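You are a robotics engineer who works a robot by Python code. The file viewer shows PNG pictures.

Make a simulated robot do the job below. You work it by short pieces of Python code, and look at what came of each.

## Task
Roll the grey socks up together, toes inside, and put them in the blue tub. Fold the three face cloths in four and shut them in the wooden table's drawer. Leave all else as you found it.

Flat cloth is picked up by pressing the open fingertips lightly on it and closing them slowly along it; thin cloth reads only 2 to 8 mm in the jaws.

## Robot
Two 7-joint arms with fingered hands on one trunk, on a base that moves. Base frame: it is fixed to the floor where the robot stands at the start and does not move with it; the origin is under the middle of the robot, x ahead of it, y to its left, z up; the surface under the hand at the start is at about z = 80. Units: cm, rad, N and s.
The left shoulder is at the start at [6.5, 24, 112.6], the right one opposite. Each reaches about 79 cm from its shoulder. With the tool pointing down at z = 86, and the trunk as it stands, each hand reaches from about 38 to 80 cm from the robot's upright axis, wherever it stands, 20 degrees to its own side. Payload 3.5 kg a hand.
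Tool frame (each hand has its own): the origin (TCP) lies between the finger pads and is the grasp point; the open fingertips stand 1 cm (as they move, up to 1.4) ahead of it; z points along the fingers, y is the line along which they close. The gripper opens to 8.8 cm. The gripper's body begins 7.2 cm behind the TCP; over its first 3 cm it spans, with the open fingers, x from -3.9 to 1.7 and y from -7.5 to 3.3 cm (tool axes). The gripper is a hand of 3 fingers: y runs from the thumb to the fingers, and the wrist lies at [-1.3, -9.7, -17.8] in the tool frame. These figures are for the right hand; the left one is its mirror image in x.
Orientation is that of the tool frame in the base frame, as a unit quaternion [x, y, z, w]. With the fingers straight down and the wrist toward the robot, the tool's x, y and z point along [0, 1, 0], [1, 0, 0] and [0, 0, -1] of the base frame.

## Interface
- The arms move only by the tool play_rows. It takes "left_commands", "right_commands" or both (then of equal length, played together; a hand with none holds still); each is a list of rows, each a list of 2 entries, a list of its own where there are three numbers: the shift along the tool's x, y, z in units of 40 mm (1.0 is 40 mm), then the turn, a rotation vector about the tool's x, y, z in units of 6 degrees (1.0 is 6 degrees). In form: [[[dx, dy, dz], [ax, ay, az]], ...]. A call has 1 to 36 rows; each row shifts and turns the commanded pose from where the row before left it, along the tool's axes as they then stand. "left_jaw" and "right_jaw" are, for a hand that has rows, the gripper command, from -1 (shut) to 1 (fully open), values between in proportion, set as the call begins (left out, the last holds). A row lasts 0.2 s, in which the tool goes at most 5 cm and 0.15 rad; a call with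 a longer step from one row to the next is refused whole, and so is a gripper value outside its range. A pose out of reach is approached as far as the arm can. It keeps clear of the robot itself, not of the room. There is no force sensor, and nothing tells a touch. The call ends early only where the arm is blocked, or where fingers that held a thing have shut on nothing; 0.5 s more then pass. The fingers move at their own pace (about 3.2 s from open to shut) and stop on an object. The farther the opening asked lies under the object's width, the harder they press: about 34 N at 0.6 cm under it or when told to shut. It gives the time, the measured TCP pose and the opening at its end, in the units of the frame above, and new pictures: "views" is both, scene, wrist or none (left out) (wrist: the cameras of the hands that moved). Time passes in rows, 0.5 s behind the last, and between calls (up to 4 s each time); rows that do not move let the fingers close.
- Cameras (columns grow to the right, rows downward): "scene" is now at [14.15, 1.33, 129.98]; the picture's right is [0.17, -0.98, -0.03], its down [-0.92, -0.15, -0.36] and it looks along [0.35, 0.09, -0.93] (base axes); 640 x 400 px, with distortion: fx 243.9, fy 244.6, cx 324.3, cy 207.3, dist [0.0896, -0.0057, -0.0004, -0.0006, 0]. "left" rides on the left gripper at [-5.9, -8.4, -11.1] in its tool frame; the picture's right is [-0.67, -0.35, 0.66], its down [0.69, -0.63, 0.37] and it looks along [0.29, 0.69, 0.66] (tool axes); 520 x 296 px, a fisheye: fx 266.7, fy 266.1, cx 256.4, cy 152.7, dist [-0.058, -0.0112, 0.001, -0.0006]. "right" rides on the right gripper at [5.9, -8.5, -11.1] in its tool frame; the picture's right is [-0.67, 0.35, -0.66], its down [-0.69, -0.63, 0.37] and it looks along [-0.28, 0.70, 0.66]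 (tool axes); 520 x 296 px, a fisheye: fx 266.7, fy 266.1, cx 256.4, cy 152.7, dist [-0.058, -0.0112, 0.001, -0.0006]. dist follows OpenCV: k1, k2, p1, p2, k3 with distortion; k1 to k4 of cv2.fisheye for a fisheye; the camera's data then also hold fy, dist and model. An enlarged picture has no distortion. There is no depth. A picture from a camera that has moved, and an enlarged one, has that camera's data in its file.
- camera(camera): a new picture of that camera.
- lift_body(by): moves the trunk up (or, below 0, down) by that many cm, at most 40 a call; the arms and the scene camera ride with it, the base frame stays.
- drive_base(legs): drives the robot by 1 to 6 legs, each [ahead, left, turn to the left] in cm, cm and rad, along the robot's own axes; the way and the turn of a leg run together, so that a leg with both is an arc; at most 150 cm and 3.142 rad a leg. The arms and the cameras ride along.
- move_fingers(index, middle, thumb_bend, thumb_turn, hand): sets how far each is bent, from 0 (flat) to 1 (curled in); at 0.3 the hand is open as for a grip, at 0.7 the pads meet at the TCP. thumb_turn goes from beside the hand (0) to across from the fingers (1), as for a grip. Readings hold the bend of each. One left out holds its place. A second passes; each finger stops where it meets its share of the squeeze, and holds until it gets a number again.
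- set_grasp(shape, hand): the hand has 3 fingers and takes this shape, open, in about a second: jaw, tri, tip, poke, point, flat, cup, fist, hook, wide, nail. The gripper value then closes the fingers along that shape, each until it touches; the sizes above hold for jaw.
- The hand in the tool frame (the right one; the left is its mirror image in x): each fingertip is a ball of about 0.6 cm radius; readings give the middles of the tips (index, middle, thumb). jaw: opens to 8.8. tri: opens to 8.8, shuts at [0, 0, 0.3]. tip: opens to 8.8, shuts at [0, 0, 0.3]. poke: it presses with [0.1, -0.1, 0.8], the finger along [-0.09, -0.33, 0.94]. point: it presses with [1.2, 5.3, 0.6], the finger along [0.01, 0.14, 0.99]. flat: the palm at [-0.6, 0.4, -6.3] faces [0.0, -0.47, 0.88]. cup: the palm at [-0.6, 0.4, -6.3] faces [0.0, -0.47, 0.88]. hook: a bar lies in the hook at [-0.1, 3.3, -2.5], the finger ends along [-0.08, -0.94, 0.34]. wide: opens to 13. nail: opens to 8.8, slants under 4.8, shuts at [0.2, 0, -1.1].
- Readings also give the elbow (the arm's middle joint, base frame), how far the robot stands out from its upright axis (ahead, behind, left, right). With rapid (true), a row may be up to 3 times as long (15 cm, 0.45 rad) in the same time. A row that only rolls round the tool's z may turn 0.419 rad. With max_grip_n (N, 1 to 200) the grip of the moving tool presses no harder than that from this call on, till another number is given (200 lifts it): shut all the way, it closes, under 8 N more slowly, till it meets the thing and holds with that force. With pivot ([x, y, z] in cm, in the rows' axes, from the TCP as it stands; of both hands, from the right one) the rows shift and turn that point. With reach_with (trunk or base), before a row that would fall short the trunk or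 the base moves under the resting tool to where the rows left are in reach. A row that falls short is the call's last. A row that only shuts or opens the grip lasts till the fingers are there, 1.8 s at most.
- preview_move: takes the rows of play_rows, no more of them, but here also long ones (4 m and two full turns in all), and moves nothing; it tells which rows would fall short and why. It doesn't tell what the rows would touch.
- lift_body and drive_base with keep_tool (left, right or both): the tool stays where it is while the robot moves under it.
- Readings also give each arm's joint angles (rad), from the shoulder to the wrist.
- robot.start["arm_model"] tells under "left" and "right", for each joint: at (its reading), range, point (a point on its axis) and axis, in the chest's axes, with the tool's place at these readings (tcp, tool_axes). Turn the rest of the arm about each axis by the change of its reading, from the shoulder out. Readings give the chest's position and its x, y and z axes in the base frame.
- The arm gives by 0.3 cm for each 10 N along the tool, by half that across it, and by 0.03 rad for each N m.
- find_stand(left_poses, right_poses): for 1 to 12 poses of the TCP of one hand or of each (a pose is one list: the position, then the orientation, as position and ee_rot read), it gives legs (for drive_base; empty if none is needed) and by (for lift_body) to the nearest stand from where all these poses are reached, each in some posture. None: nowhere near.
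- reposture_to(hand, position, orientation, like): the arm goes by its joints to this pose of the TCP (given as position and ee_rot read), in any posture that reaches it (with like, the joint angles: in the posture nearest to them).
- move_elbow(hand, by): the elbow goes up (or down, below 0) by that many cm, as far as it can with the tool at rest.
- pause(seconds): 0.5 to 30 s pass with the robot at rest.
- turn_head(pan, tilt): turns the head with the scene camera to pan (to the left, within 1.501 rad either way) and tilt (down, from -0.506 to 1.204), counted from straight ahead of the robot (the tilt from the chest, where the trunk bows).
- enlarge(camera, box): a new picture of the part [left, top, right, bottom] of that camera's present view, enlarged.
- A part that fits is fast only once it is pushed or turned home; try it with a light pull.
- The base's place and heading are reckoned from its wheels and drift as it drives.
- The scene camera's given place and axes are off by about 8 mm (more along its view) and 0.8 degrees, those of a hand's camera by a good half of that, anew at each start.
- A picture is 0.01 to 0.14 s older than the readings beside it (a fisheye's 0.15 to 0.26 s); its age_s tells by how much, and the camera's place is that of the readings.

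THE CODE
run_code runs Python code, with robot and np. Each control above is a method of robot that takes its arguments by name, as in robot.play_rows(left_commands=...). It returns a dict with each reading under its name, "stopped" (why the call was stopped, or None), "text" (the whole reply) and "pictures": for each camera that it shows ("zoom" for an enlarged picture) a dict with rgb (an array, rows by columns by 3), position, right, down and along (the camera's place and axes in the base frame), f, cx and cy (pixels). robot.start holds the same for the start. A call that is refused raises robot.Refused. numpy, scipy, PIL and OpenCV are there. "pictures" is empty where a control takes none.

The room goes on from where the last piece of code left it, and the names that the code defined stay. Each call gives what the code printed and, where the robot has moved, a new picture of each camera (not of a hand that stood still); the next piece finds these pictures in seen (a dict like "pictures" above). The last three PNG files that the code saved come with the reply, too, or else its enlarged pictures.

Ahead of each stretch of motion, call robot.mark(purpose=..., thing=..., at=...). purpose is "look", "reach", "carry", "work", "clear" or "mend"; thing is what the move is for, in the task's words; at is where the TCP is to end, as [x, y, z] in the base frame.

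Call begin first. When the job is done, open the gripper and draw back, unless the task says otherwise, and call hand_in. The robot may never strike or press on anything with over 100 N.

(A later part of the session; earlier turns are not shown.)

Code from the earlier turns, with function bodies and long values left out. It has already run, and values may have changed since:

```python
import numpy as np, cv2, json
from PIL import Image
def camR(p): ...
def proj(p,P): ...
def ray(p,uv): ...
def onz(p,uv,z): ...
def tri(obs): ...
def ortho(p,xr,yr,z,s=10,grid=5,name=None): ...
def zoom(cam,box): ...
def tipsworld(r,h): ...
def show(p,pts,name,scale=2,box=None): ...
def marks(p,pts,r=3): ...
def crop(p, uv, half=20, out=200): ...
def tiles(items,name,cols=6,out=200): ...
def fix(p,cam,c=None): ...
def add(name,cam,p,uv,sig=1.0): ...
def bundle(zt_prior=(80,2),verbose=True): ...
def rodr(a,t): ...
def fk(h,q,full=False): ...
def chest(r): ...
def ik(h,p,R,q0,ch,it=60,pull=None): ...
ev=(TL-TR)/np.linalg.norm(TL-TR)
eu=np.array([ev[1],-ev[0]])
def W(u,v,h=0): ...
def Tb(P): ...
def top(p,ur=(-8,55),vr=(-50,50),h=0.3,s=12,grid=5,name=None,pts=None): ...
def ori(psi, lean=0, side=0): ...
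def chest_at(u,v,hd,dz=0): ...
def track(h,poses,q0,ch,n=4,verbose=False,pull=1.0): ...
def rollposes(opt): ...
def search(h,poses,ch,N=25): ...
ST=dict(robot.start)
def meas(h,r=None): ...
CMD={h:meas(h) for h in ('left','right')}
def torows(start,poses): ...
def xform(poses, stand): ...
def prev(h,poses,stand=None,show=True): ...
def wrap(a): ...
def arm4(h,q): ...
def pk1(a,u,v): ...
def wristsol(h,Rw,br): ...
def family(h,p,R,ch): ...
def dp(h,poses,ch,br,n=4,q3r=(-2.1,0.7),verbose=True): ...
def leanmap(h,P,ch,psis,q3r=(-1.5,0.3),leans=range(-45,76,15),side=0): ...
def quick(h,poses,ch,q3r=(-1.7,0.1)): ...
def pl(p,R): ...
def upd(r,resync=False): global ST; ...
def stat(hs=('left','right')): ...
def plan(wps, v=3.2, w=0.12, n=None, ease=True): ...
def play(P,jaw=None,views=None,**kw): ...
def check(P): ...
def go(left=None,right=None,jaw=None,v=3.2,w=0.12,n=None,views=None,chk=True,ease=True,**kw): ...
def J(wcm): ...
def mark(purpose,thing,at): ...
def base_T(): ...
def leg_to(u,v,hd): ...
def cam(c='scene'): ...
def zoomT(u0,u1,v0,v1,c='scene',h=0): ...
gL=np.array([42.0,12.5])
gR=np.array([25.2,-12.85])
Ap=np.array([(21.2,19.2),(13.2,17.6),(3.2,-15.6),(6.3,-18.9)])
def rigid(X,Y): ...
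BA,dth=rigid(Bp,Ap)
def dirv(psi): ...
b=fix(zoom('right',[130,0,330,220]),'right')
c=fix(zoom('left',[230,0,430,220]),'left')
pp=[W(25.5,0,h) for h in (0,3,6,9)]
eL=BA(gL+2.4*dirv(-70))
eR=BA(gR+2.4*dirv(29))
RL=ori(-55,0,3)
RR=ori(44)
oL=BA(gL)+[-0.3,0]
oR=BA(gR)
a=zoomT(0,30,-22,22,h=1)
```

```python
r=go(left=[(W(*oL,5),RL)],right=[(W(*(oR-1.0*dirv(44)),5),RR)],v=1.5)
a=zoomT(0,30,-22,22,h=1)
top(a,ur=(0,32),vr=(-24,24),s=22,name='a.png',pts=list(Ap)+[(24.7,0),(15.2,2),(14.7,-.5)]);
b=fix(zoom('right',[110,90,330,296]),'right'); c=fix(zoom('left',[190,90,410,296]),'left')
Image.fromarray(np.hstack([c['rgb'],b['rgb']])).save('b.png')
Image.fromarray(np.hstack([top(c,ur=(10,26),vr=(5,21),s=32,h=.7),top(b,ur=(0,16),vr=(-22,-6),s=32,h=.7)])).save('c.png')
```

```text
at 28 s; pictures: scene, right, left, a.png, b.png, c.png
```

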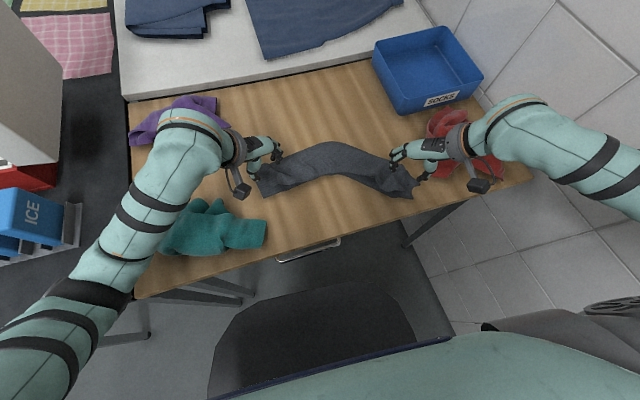

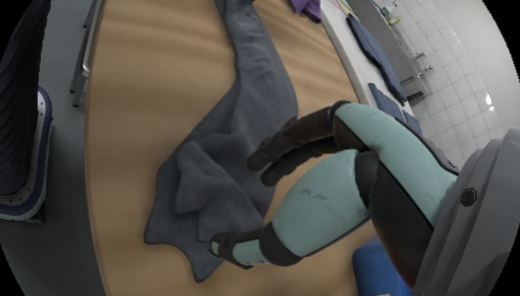

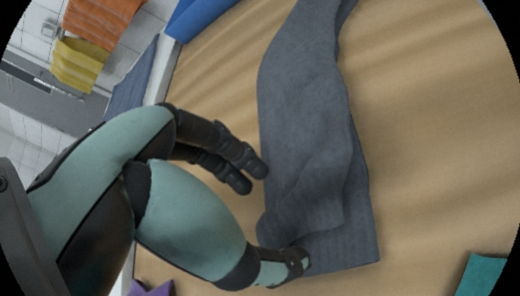

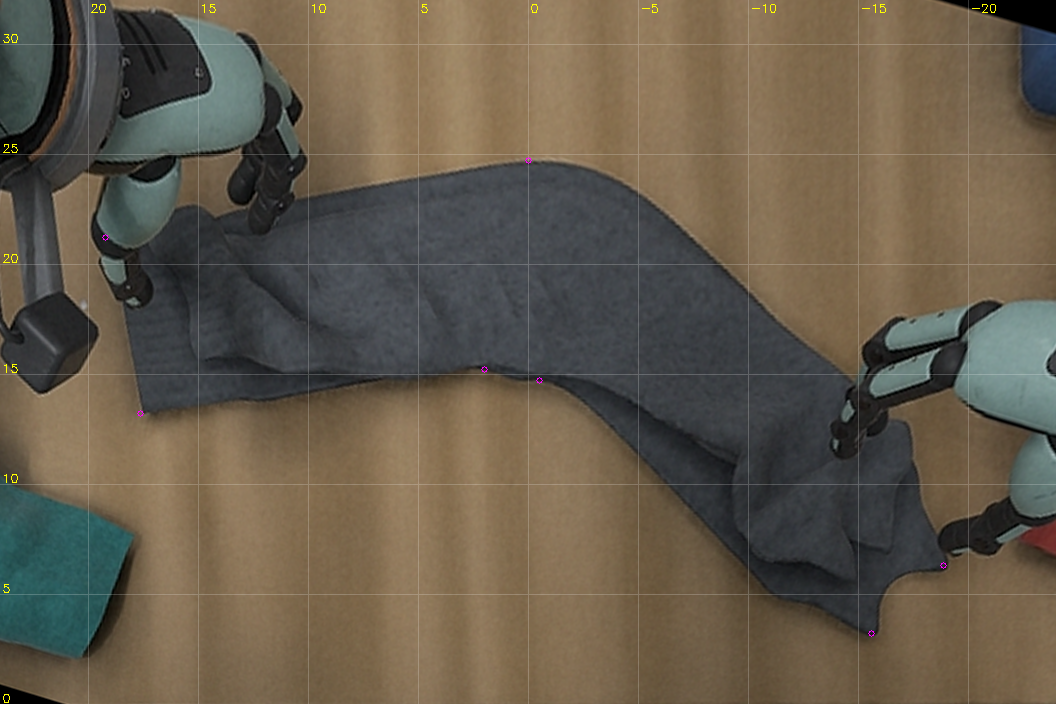

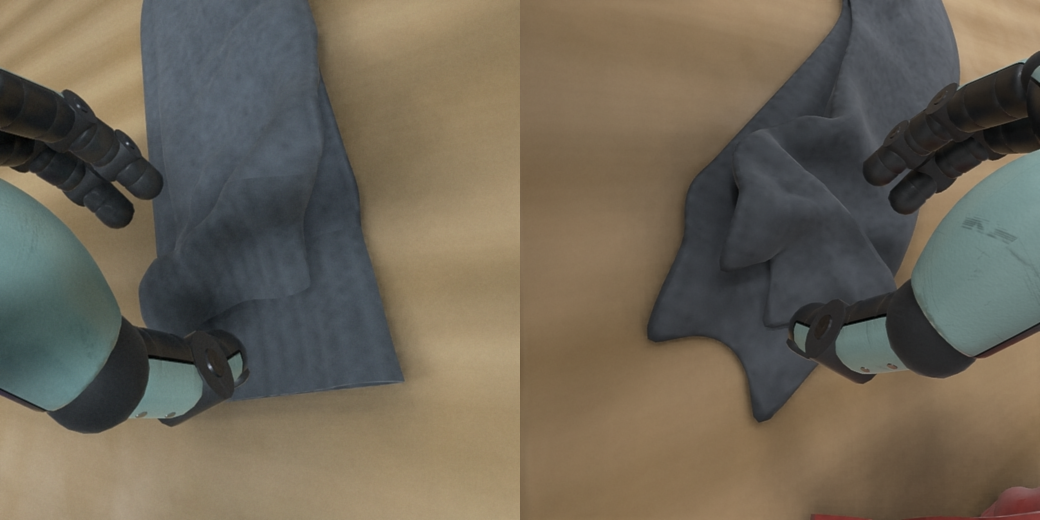

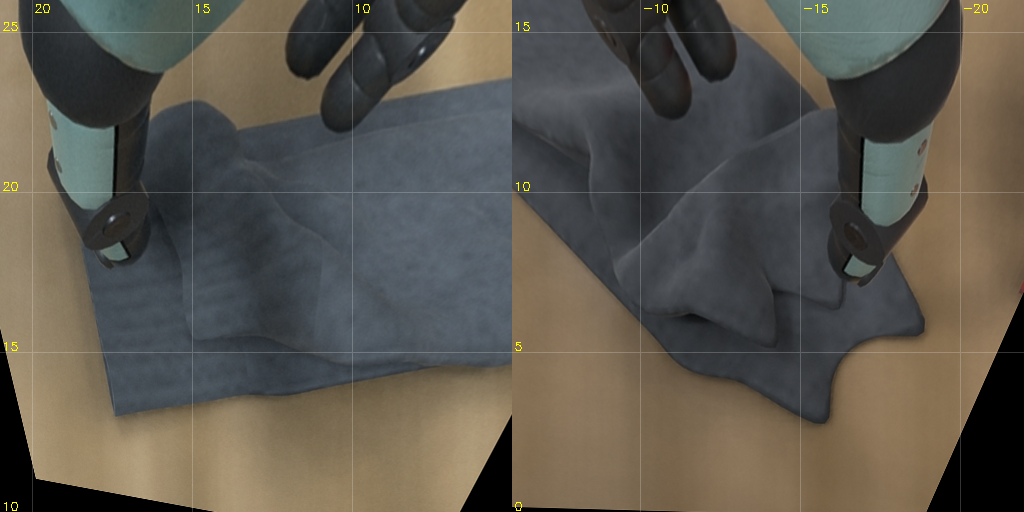

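```python
def tipoff(h,which,w):
    if which=='t': return np.array([0,-w/2-0.6,0.25])
    return np.array([-0.2 if h=='right' else 0.2,w/2+0.6,0.3])
def at_tip(h,which,P,R,w): return (np.array(P)-R@tipoff(h,which,w),R)
F0=np.array([5.0,-16.7]); dF=dirv(45)
def Sf(s,h,lat=0): return W(*(F0+s*dF+lat*dirv(135)),h)
R0=ori(45)
mark('reach','grey socks',Sf(2.8,0.8))
pa=at_tip('right','t',Sf(0.5,0.5),R0,3.5)
r=go(left=[(W(17,22,10),ori(-55)),(W(18,33,13),ori(-55))],right=[(pa[0]+[0,0,2.5],R0),pa],jaw={'right':J(3.5)},v=[2.5,2.5]); stat(); print(Tb(tipsworld(ST,'right')))
b=fix(zoom('right',[110,90,330,296]),'right')
```

```text
left T [17.88 33.03 13.12] err [-0.12  0.05  0.12] rot err 0.005 w 4.58 q [ 0.55  0.83 -0.06  2.15  1.81 -1.92  0.54]
right T [  7.09 -14.5    1.09] err [0.11 0.17 0.34] rot err 0.009 w 3.3 q [ 0.14  1.14 -0.24  2.18  1.52 -1.14  0.07]
[[  8.3  -12.64   0.78]
 [  9.28 -13.66   0.84]
 [  5.31 -16.15   0.86]]
at 31 s; pictures: scene, right, left, 092_zoom.png
```

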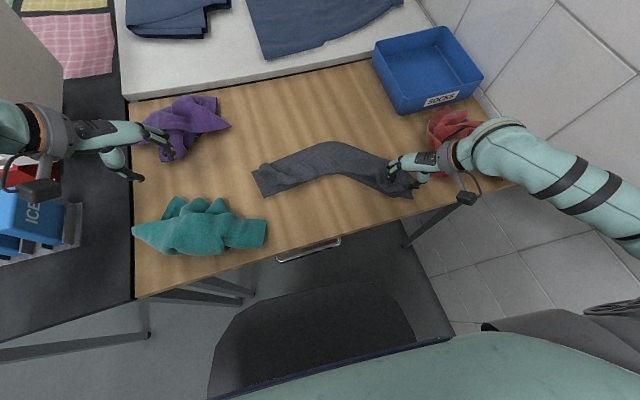

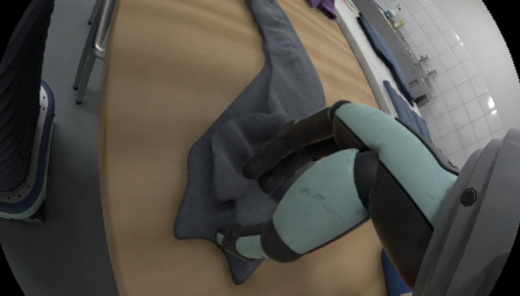

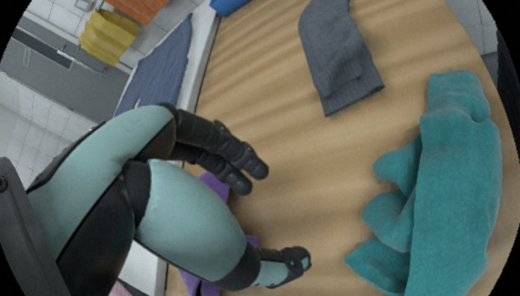

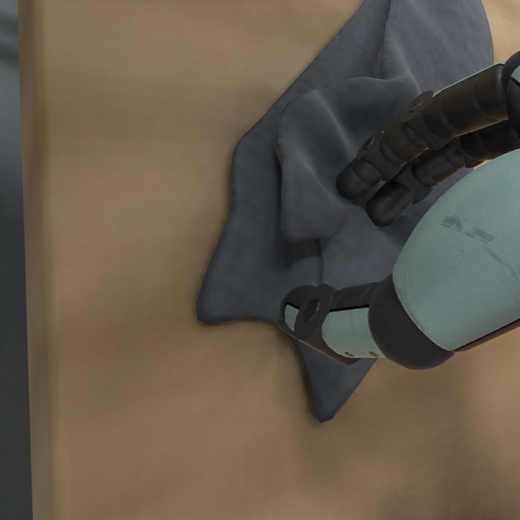

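```python
mark('work','grey socks',Sf(10,2))
R1=ori(45,-7)
pa=at_tip('right','t',Sf(0.7,0.35),R1,3.4)
r=go(right=[pa],n=2); print(Tb(tipsworld(ST,'right')))
pb=(pa[0]+np.r_[1.0*(dF[0]*eu+dF[1]*ev),0.1],ori(45,-3))
r=go(right=[pb],n=7,jaw={'right':-1},ease=False); stat(['right']); print(Tb(tipsworld(ST,'right')))
b=fix(zoom('right',[110,90,330,296]),'right')
```

```text
[[  8.34 -12.47   1.1 ]
 [  9.46 -13.33   1.11]
 [  5.41 -16.22   0.59]]
right T [  7.88 -13.76   1.17] err [0.11 0.13 0.19] rot err 0.004 w 0.0 q [ 0.14  1.12 -0.24  2.17  1.51 -1.1   0.05]
[[  7.64 -13.25   0.84]
 [  8.74 -14.13   0.76]
 [  7.01 -14.65   0.69]]
at 34 s; pictures: scene, right, 098_zoom.png
```

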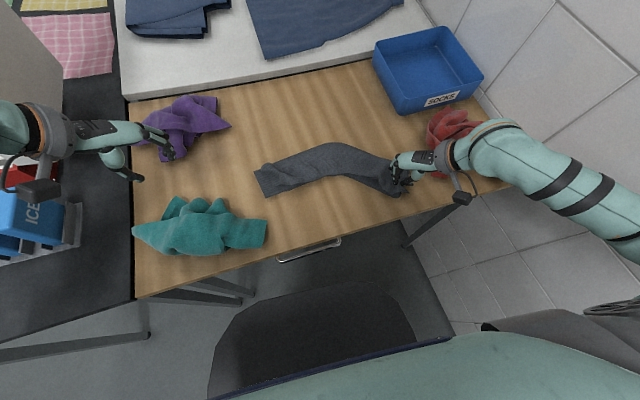

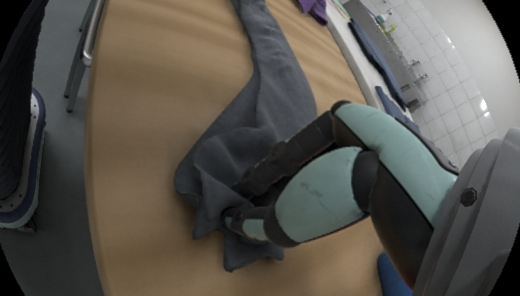

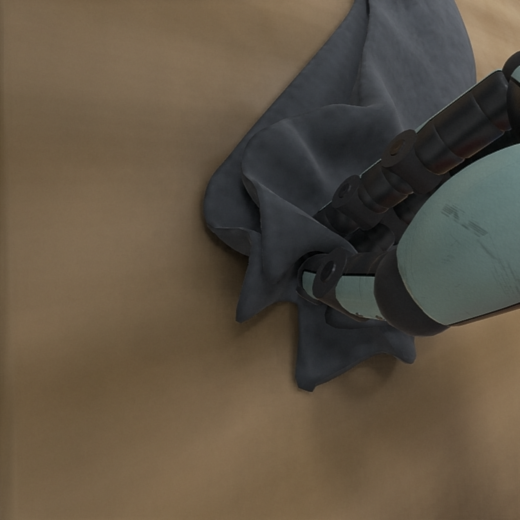

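```python
r=go(right=[(Sf(5.2,3.6),ori(45,10)),(Sf(8,4.8),ori(45,30)),(Sf(11,2.8),ori(45,55))],v=1.4); stat(['right']); print(Tb(tipsworld(ST,'right')))
b=fix(zoom('right',[110,90,330,296]),'right'); a=zoomT(0,22,-20,2,h=2)
```

```text
right T [12.73 -9.04  2.73] err [-0.07 -0.11 -0.07] rot err 0.004 w 0.0 q [ 1.24  0.79 -1.18  1.6   2.12 -2.2   0.94]
[[12.23 -8.78  2.71]
 [13.22 -9.88  2.65]
 [12.23 -9.65  3.27]]
at 37 s; pictures: scene, right, 102_zoom.png, 104_zoom.png
```

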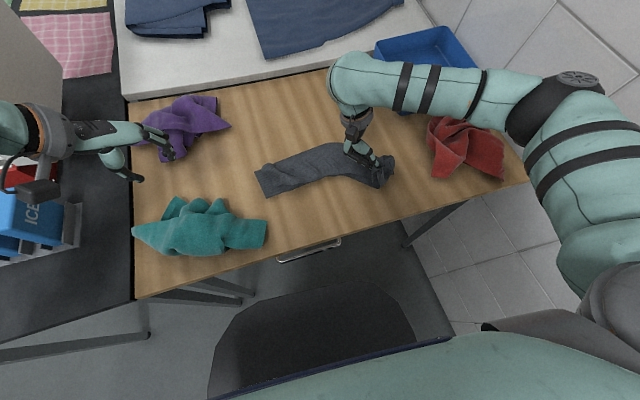

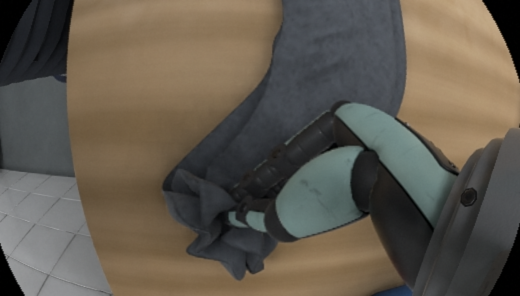

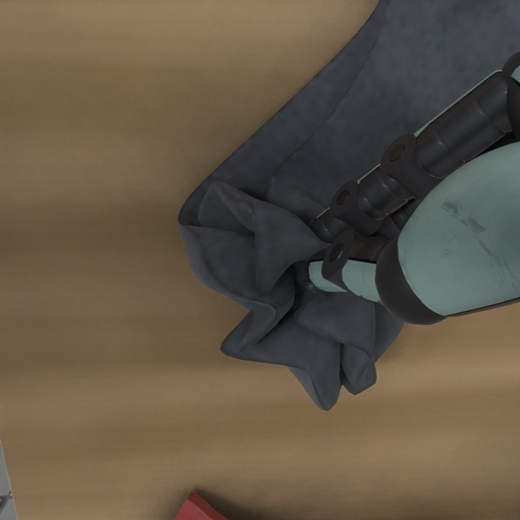

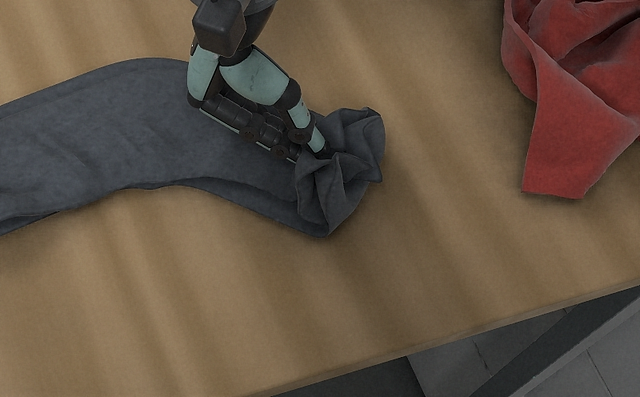

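```python
Re=ori(45,55); pe=Sf(12.4,1.9)
r=go(right=[(pe,Re)],v=1.0)
p1=pe+Re@np.array([0,-0.9,-0.2])
r=go(right=[(p1,Re)],n=3,jaw={'right':J(2.0)},ease=False)
p2=p1+Re@np.array([0,-0.5,-3.0])
r=go(right=[(p2,Re)],v=1.5,ease=False)
r=go(right=[(Sf(13.5,7.5),ori(45,30)),(Sf(9.5,7.0),ori(45,-5))],jaw={'right':J(6.0)}); stat(['right'])
b=fix(zoom('right',[60,60,330,296]),'right'); a=zoomT(0,22,-20,2,h=2)
Image.fromarray(np.hstack([top(a,ur=(2,26),vr=(-20,4),s=24,h=1.5),top(b,ur=(2,26),vr=(-20,4),s=24,h=1.5)])).save('c.png')
Image.fromarray(a['rgb']).save('a.png');Image.fromarray(b['rgb']).save('b.png')
```

```text
right T [ 11.65 -10.04   7.01] err [-0.07 -0.05  0.01] rot err 0.003 w 5.94 q [ 0.37  1.06 -0.25  2.2   1.57 -1.3   0.27]
at 43 s; pictures: scene, right, c.png, a.png, b.png
```

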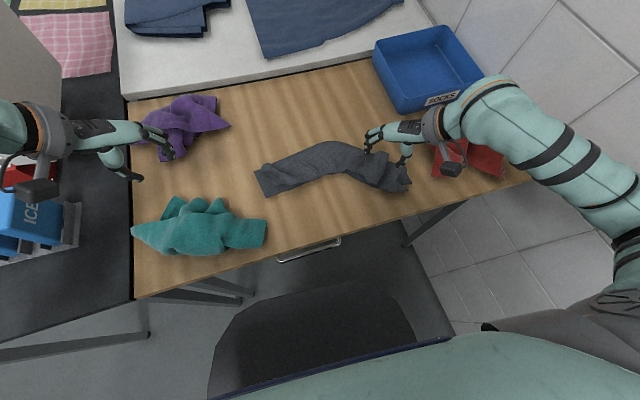

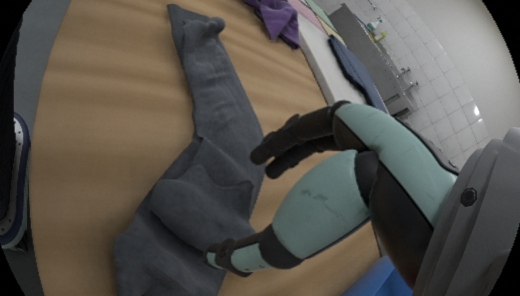

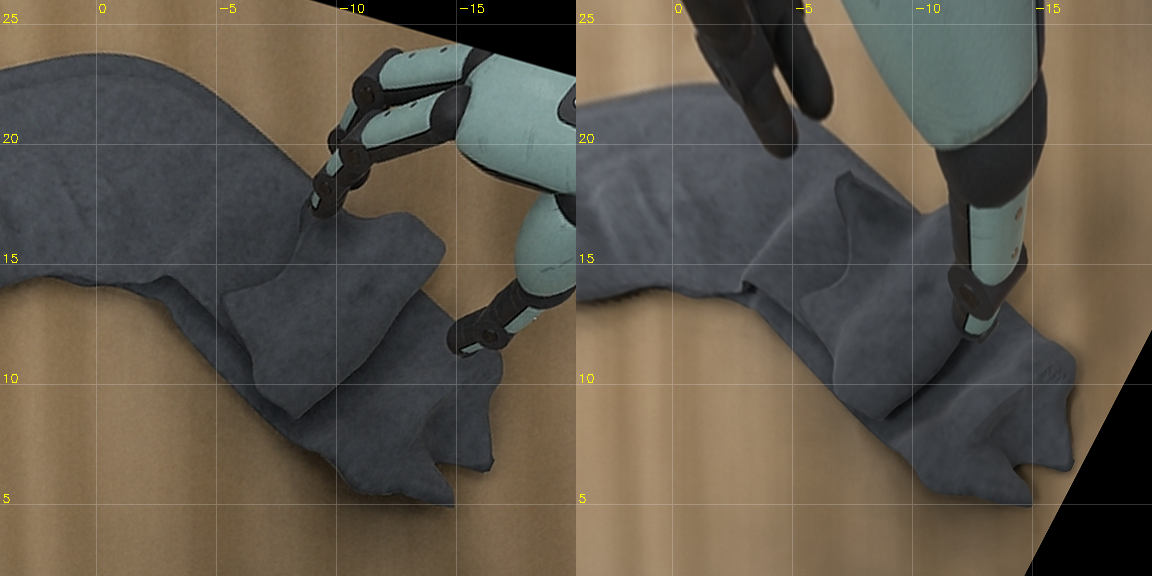

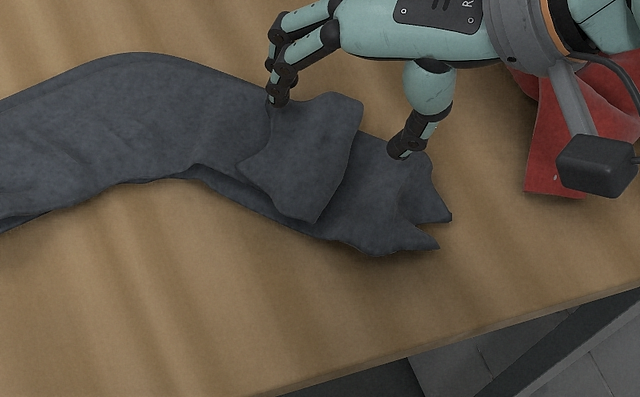

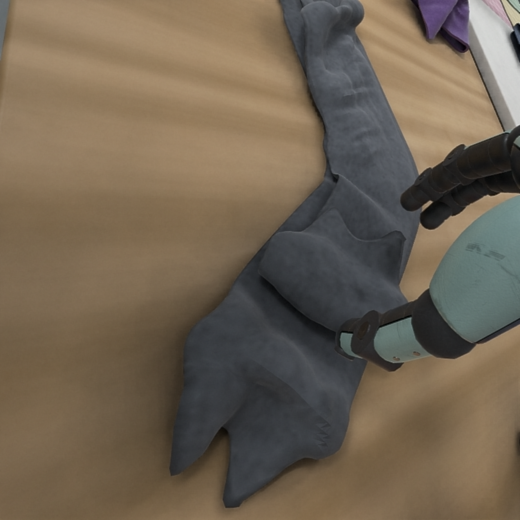

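```python
a=zoomT(3,16,-18,-6,h=1); b=fix(zoom('right',[80,170,260,296]),'right')
print(ST['clock'])
Image.fromarray(a['rgb']).save('a.png');Image.fromarray(b['rgb']).save('b.png')
bw=fix(zoom('right',[60,60,330,296]),'right')
Image.fromarray(np.hstack([top(a,ur=(2,20),vr=(-20,-2),s=32,h=0.5),top(bw,ur=(2,20),vr=(-20,-2),s=32,h=0.5)])).save('c.png')
```

```text
43.4
at 43 s; pictures: a.png, b.png, c.png
```

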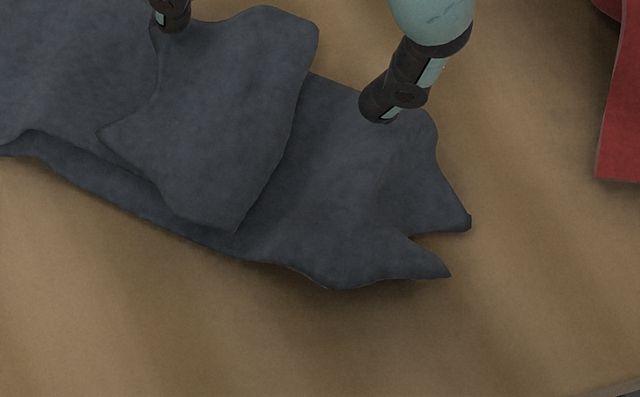

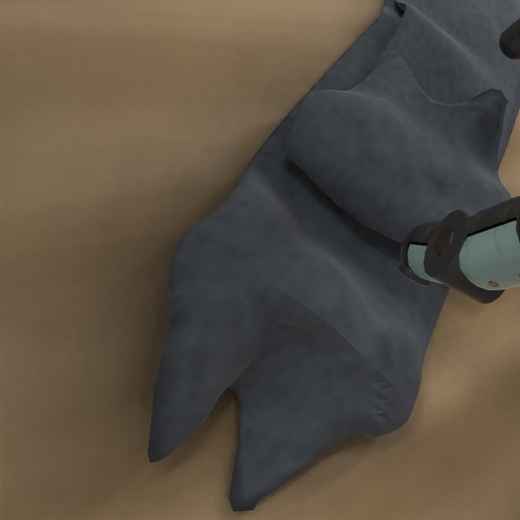

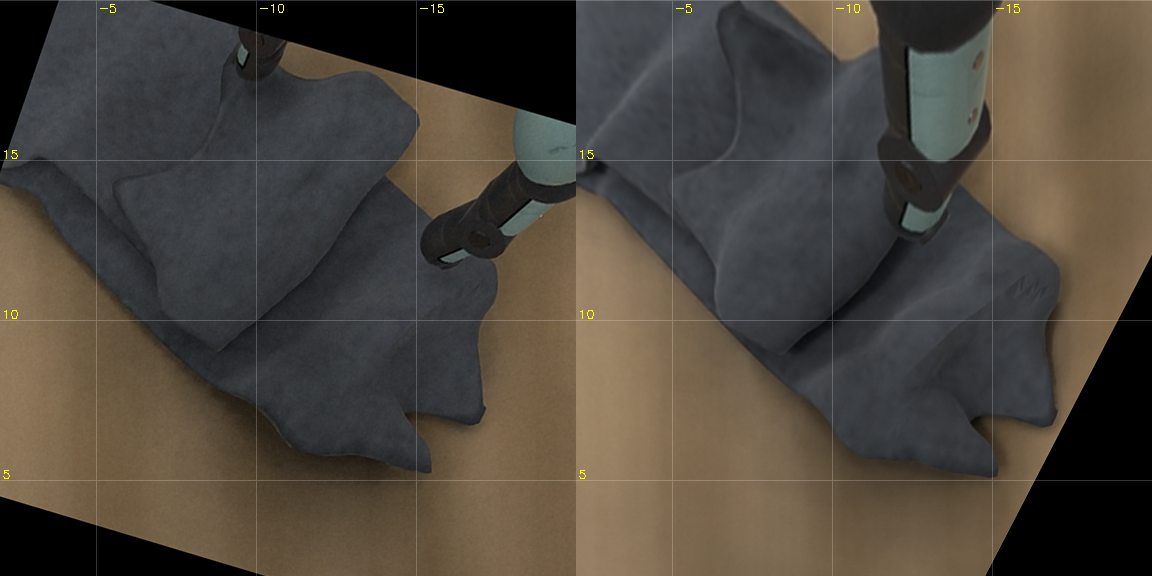

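```python
def sl(P):
    t=Tb(P); return np.array([(t[:2]-F0)@dF,(t[:2]-F0)@dirv(135),t[2]])
for n,ua,ub in [('tipL',(451,277),(150,462)),('tipR',(469,230),(243,511)),('notch',(408,236),(230,388)),('shoulderL',(335,288),(175,255)),('shoulderR',(435,120),(412,415)),('Bfold L',(234,232),(288,155)),('Btip L',(97,133),(400,56))]:
    X,e=tri([(a,ua),(b,ub)]); print(n,sl(X).round(1),e)
```

```text
tipL [1.1 1.2 1.2] [0.02, 0.02]
tipR [ 1.1 -1.7 -0. ] [0.09, 0.09]
notch [2.9 0.5 1.3] [0.08, 0.08]
shoulderL [4.5 3.6 1.4] [0.01, 0.01]
shoulderR [ 4.  -3.3  3. ] [0.14, 0.14]
Bfold L [8.4 2.9 0.9] [0.03, 0.03]
Btip L [14.2  1.9  1.3] [0.05, 0.05]
at 43 s; pictures: none, as the robot has not moved
```

```python
mark('reach','grey socks',Sf(4.5,1.2))
R1=ori(45,-20)
pa=at_tip('right','t',Sf(-0.8,0.58,0.9),R1,4.6)
r=go(right=[(pa[0]+[0,0,3],R1),pa],jaw={'right':J(4.6)},v=[2.5,1.5]); print(np.array([sl(t) for t in tipsworld(ST,'right')]))
pb=at_tip('right','t',Sf(2.2,0.58,0.7),R1,4.6)
r=go(right=[pb],v=1.0); print(np.array([sl(t) for t in tipsworld(ST,'right')]))
b=fix(zoom('right',[110,90,330,296]),'right'); a=zoomT(2,16,-19,-6,h=1)
```

```text
[[ 4.57  1.43  2.54]
 [ 4.61  0.02  2.57]
 [-0.89  0.91  0.65]]
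[[ 7.59  1.22  2.58]
 [ 7.64 -0.19  2.61]
 [ 1.98  0.76  0.57]]
at 47 s; pictures: scene, right, 126_zoom.png, 128_zoom.png
```

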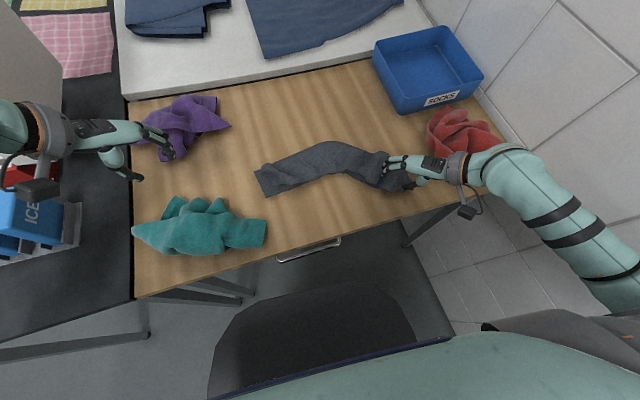

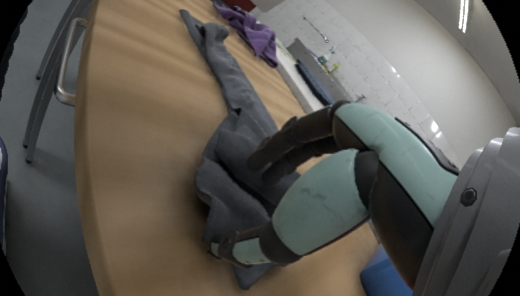

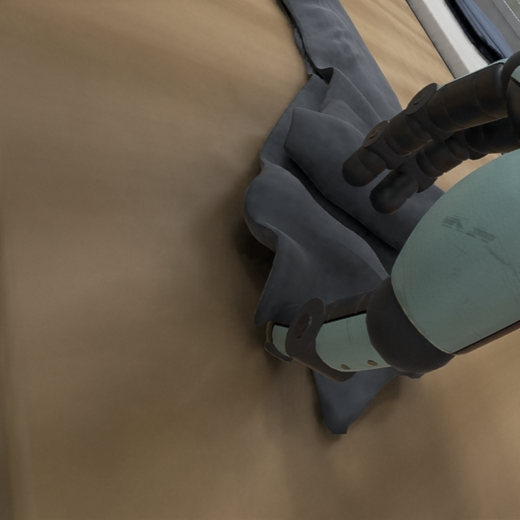

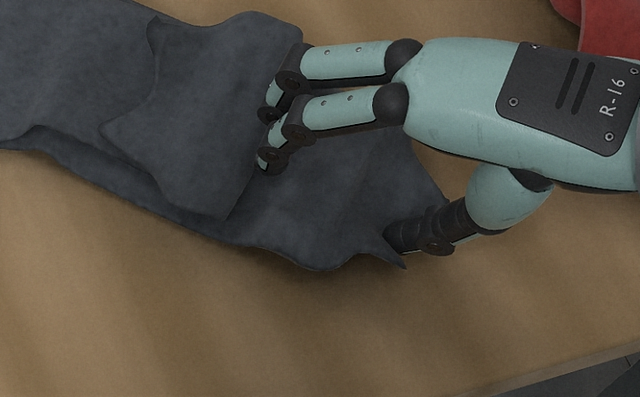

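```python
mark('work','grey socks',Sf(10.5,2.6))
pc=at_tip('right','t',Sf(4.3,0.6,0.4),R1,0)
r=go(right=[pc],n=9,jaw={'right':-1},ease=False); print(np.array([sl(t) for t in tipsworld(ST,'right')]))
b=fix(zoom('right',[110,90,330,296]),'right'); a=zoomT(2,16,-19,-6,h=1)
```

```text
[[ 4.91  1.01  0.96]
 [ 4.82 -0.48  0.9 ]
 [ 4.43  0.36  0.83]]
at 51 s; pictures: scene, right, 132_zoom.png, 134_zoom.png
```

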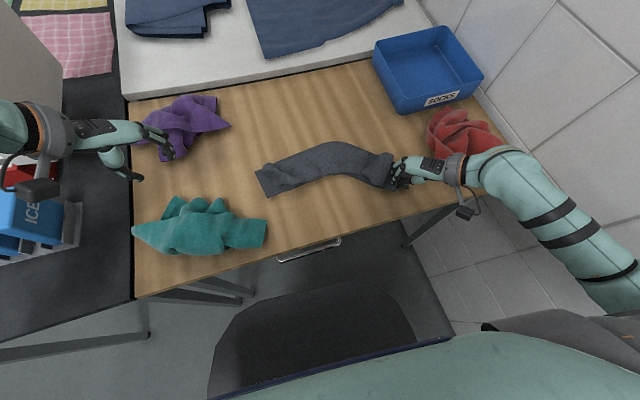

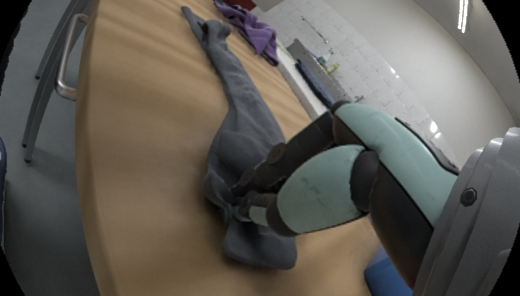

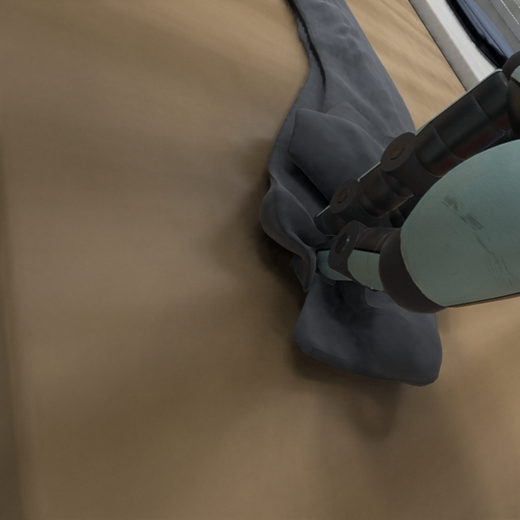

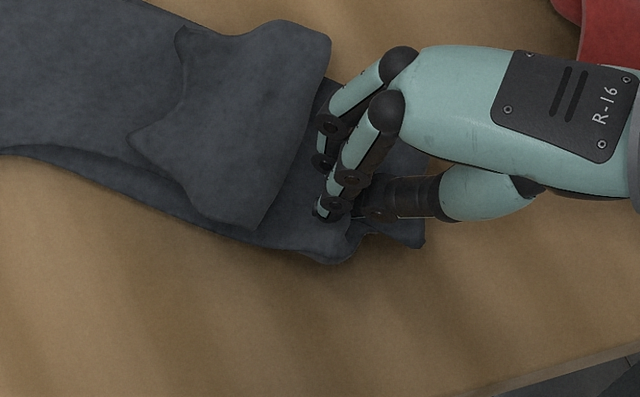

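```python
r=go(right=[(Sf(5.4,3.6),ori(45,0)),(Sf(9,5.6),ori(45,25)),(Sf(13.8,3.4),ori(45,55))],v=1.4); stat(['right'])
b=fix(zoom('right',[110,90,330,296]),'right'); a=zoomT(4,22,-17,-1,h=2)
top(a,ur=(2,26),vr=(-20,4),s=24,h=1.5,name='c.png');Image.fromarray(a['rgb']).save('a.png');Image.fromarray(b['rgb']).save('b.png')
```

```text
right T [14.64 -6.9   3.37] err [-0.11  0.06 -0.03] rot err 0.006 w 0.0 q [ 1.28  0.7  -1.18  1.5   2.15 -2.25  0.95]
at 54 s; pictures: scene, right, c.png, a.png, b.png
```

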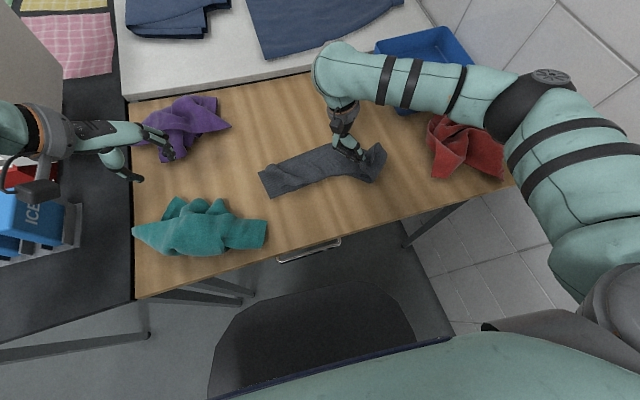

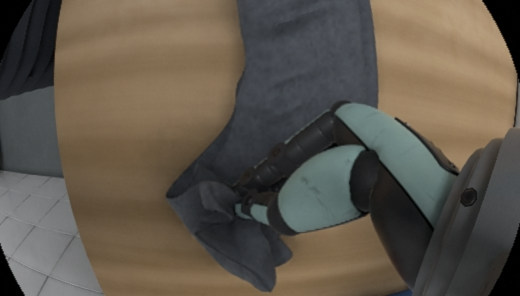

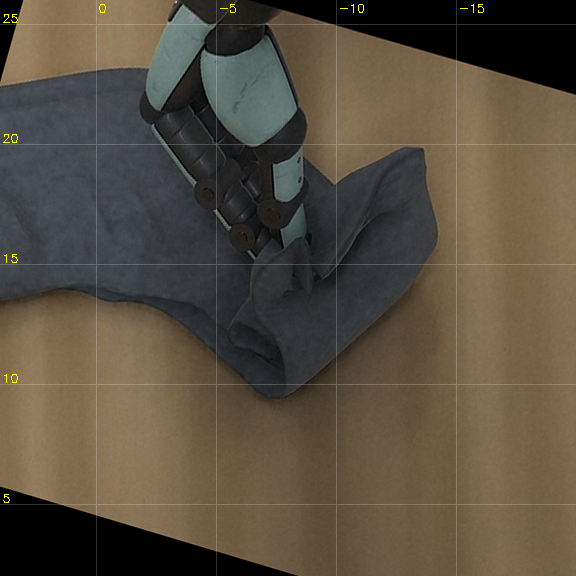

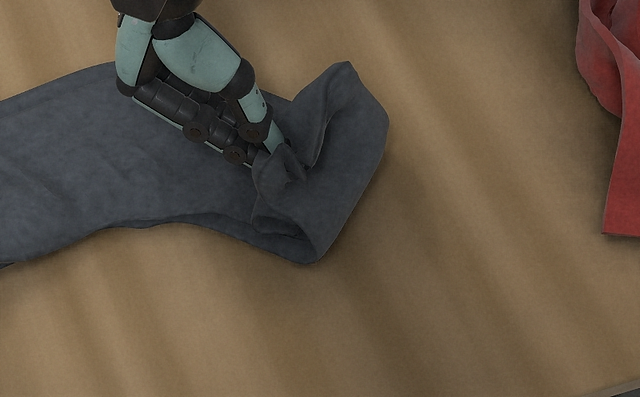

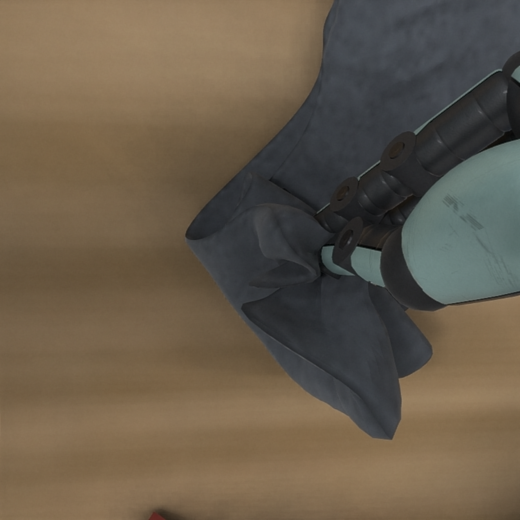

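```python
Re=ori(45,55); pe=Sf(17,1.7)
r=go(right=[(Sf(16,3.1),Re),(pe,Re)],v=1.0); stat(['right'])
b=fix(zoom('right',[110,90,330,296]),'right'); a=zoomT(4,22,-17,-1,h=2)
top(a,ur=(2,26),vr=(-20,4),s=24,h=1.5,name='c.png');Image.fromarray(a['rgb']).save('a.png');Image.fromarray(b['rgb']).save('b.png')
```

```text
right T [16.95 -4.59  1.67] err [-0.05  0.1  -0.03] rot err 0.006 w 0.0 q [ 1.28  0.57 -1.15  1.32  2.07 -2.25  0.89]
at 56 s; pictures: scene, right, c.png, a.png, b.png
```

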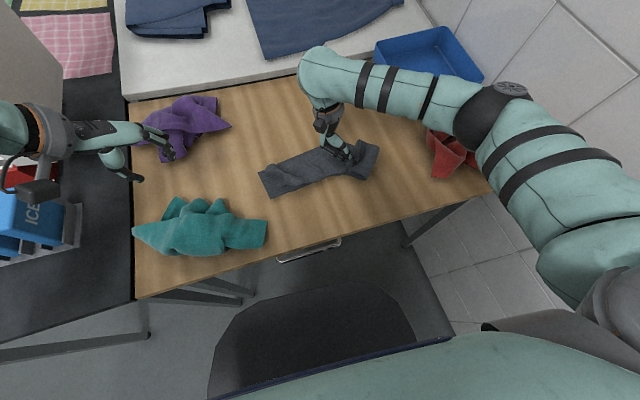

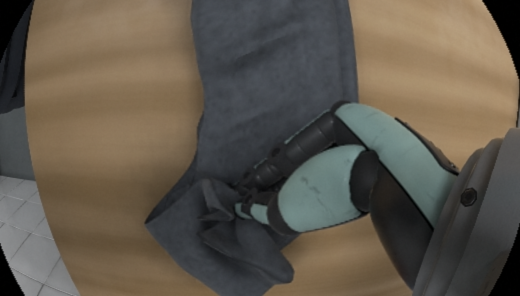

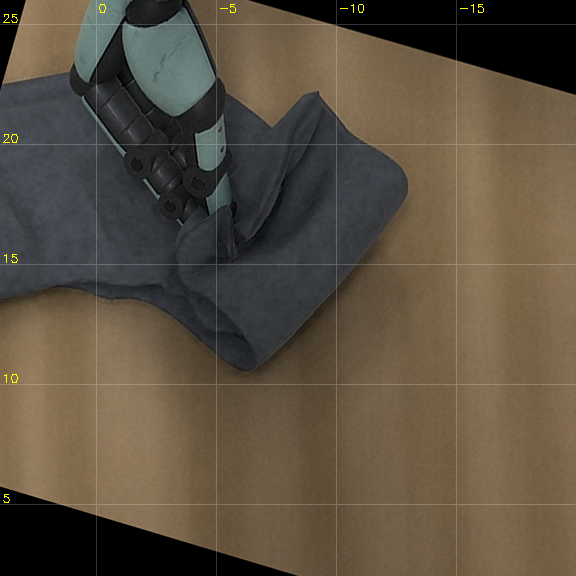

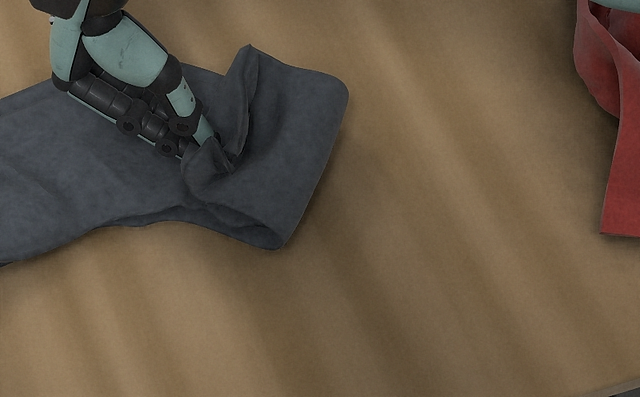

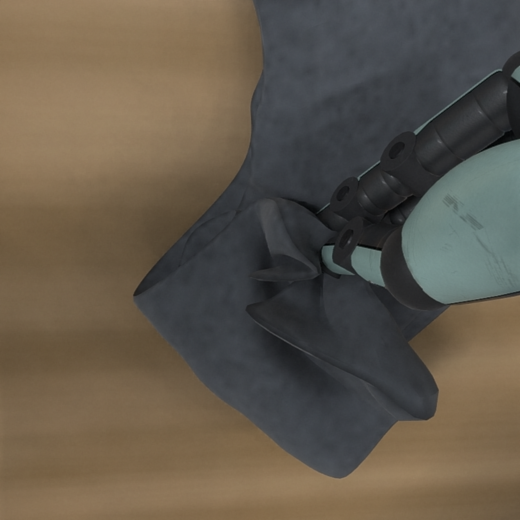

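```python
def release_fwd(w=2.0,out=3.0):
    p,R=CMD['right']; w0=max(ST['right_grip_width'],0)
    p1=p+R@np.array([0,-(w-w0)/2+0.1,-0.2]); go(right=[(p1,R)],n=3,jaw={'right':J(w)},ease=False)
    return (p1+R@np.array([0,-0.5,-out]),R)
mark('reach','grey socks',Sf(13,1.5))
w1=release_fwd()
r=go(right=[w1],v=1.5,ease=False)
r=go(right=[(Sf(18,7.5),ori(47,30)),(Sf(13,7.5),ori(50,-15))],jaw={'right':J(6.0)}); stat(['right'])
def rollview(u0=4,v0=-18,n=24,h=1.5):
    global a,b
    b=fix(zoom('right',[60,60,330,296]),'right'); a=zoomT(u0+2,u0+n-2,v0+2,v0+n-2,h=2); s=576//n
    Image.fromarray(np.hstack([top(a,ur=(u0,u0+n),vr=(v0,v0+n),s=s,h=h),top(b,ur=(u0,u0+n),vr=(v0,v0+n),s=s,h=h)])).save('c.png')
    Image.fromarray(a['rgb']).save('a.png');Image.fromarray(b['rgb']).save('b.png')
rollview(5,-17)
```

```text
right T [14.17 -7.47  7.5 ] err [-0.01  0.04 -0.  ] rot err 0.005 w 6.03 q [ 0.35  0.86 -0.18  2.12  1.6  -1.27  0.03]
at 62 s; pictures: scene, right, c.png, a.png, b.png
```

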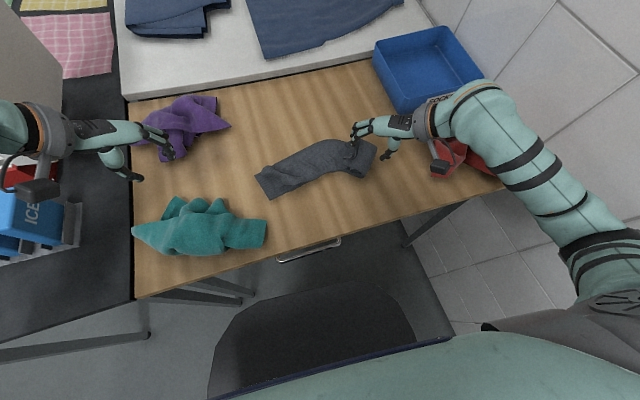

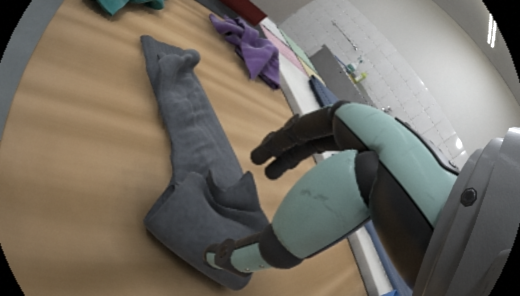

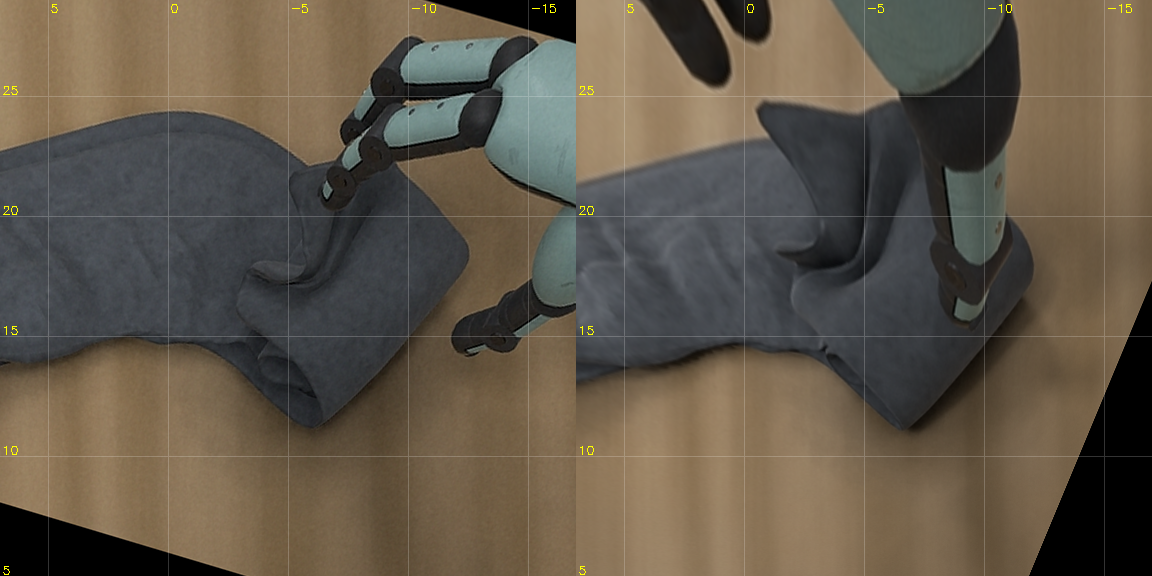

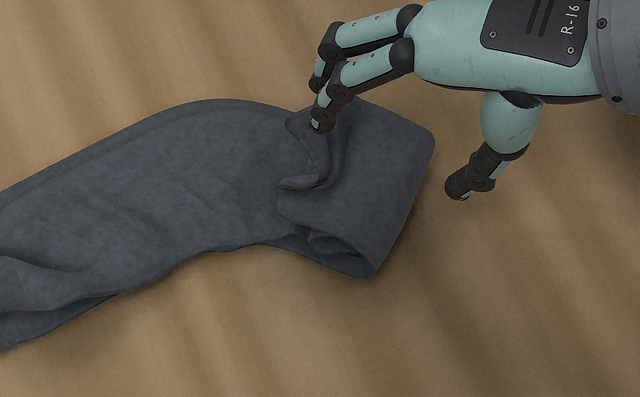

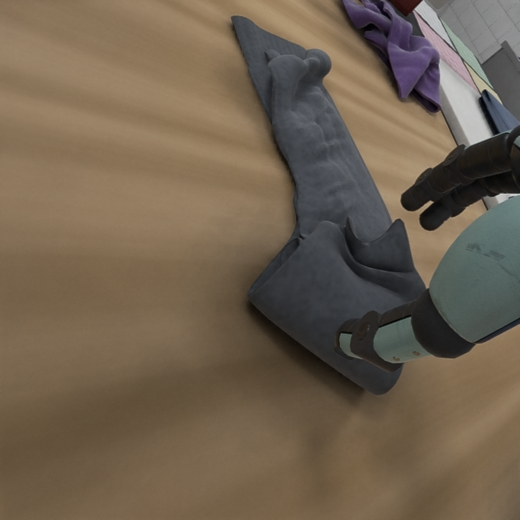

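```python
def Sg(E,psi,s,h,lat=0): return W(*(np.array(E)+s*dirv(psi)+lat*dirv(psi+90)),h)
def scoop(E,psi,lean=-25,w0=4.6,t0=-1.3,wf=0.8,tf=(1.5,1.1),look=True):
    R1=ori(psi,lean); pa=at_tip('right','t',Sg(E,psi,t0,0.6),R1,w0)
    go(right=[(pa[0]+[0,0,2.5],R1),pa],jaw={'right':J(w0)},v=[2.5,1.5])
    mid=at_tip('right','t',Sg(E,psi,(t0+tf[0])/2+0.3,0.6),R1,(w0+wf)/2)
    pc=at_tip('right','t',Sg(E,psi,*tf),R1,wf)
    go(right=[mid,pc],n=int((w0-wf)/0.55)+1,jaw={'right':J(wf)},ease=False); stat(['right'])
E=(14.6,-9.2)
mark('work','grey socks',W(18.7,1.2,3.3))
scoop(E,50)
rollview(5,-17)
```

```text
right T [15.97 -7.41  1.76] err [-0.11  0.04  0.01] rot err 0.001 w 0.73 q [ 0.23  0.68 -0.14  1.93  1.63 -1.08 -0.42]
at 66 s; pictures: scene, right, c.png, a.png, b.png
```

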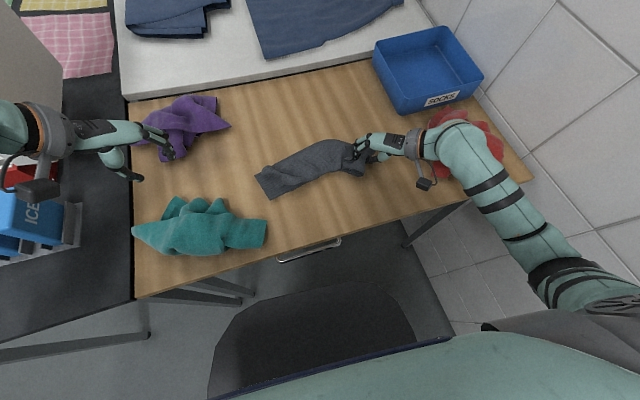

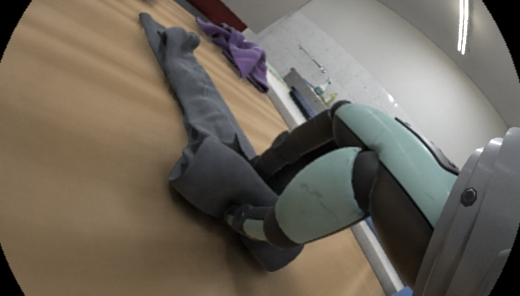

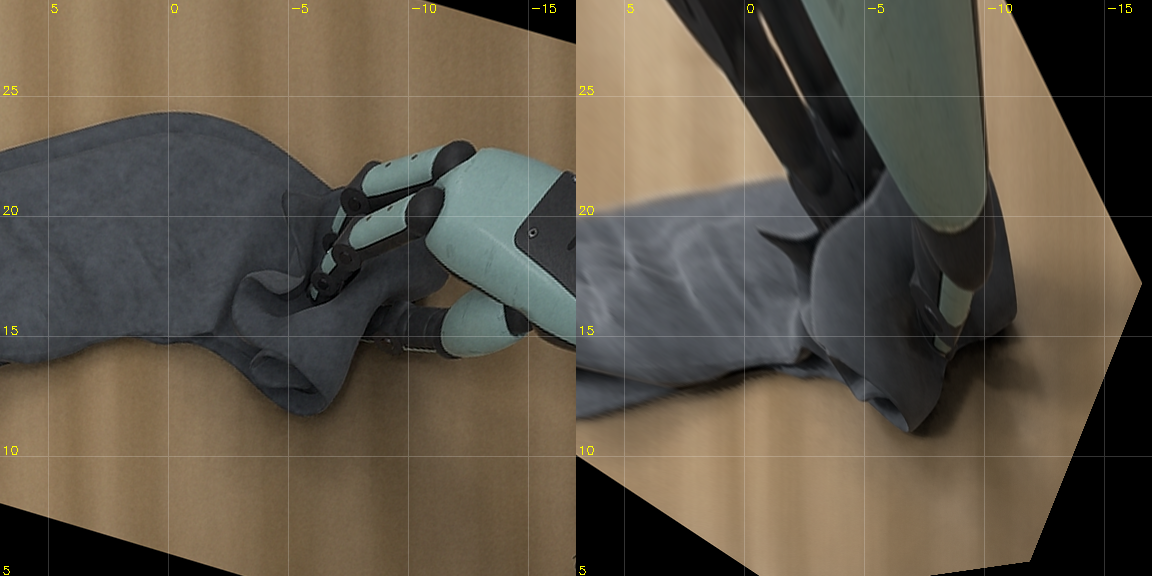

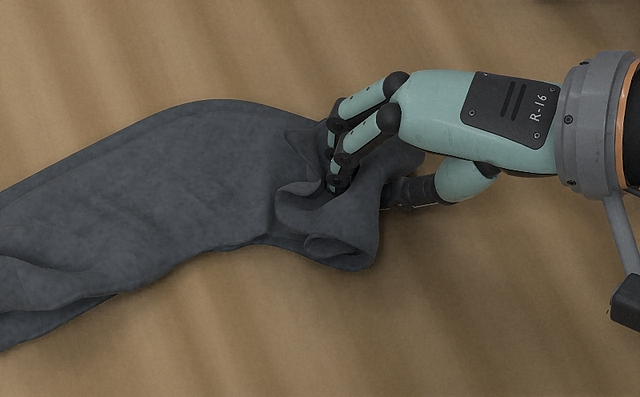

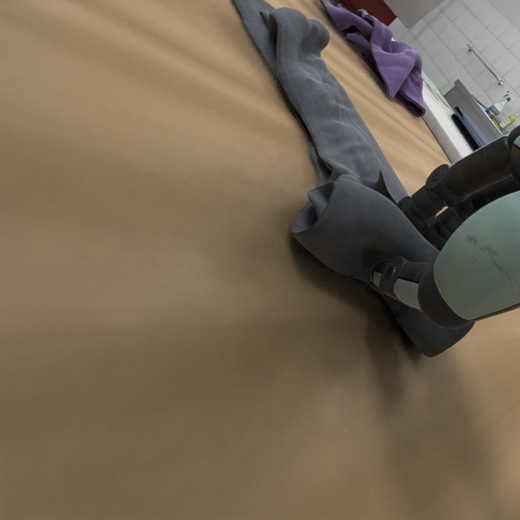

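```python
r=go(right=[(W(17.0,-5.6,4.0),ori(60,0)),(W(18.2,-2.4,4.7),ori(80,28)),(W(18.6,0.9,2.7),ori(98,55))],v=1.4); stat(['right'])
rollview(7,-12)
```

```text
right T [18.58  0.97  2.75] err [-0.01  0.07  0.05] rot err 0.003 w 0.37 q [ 1.32  0.45 -1.2   1.49  1.87 -2.26  0.26]
at 69 s; pictures: scene, right, c.png, a.png, b.png
```

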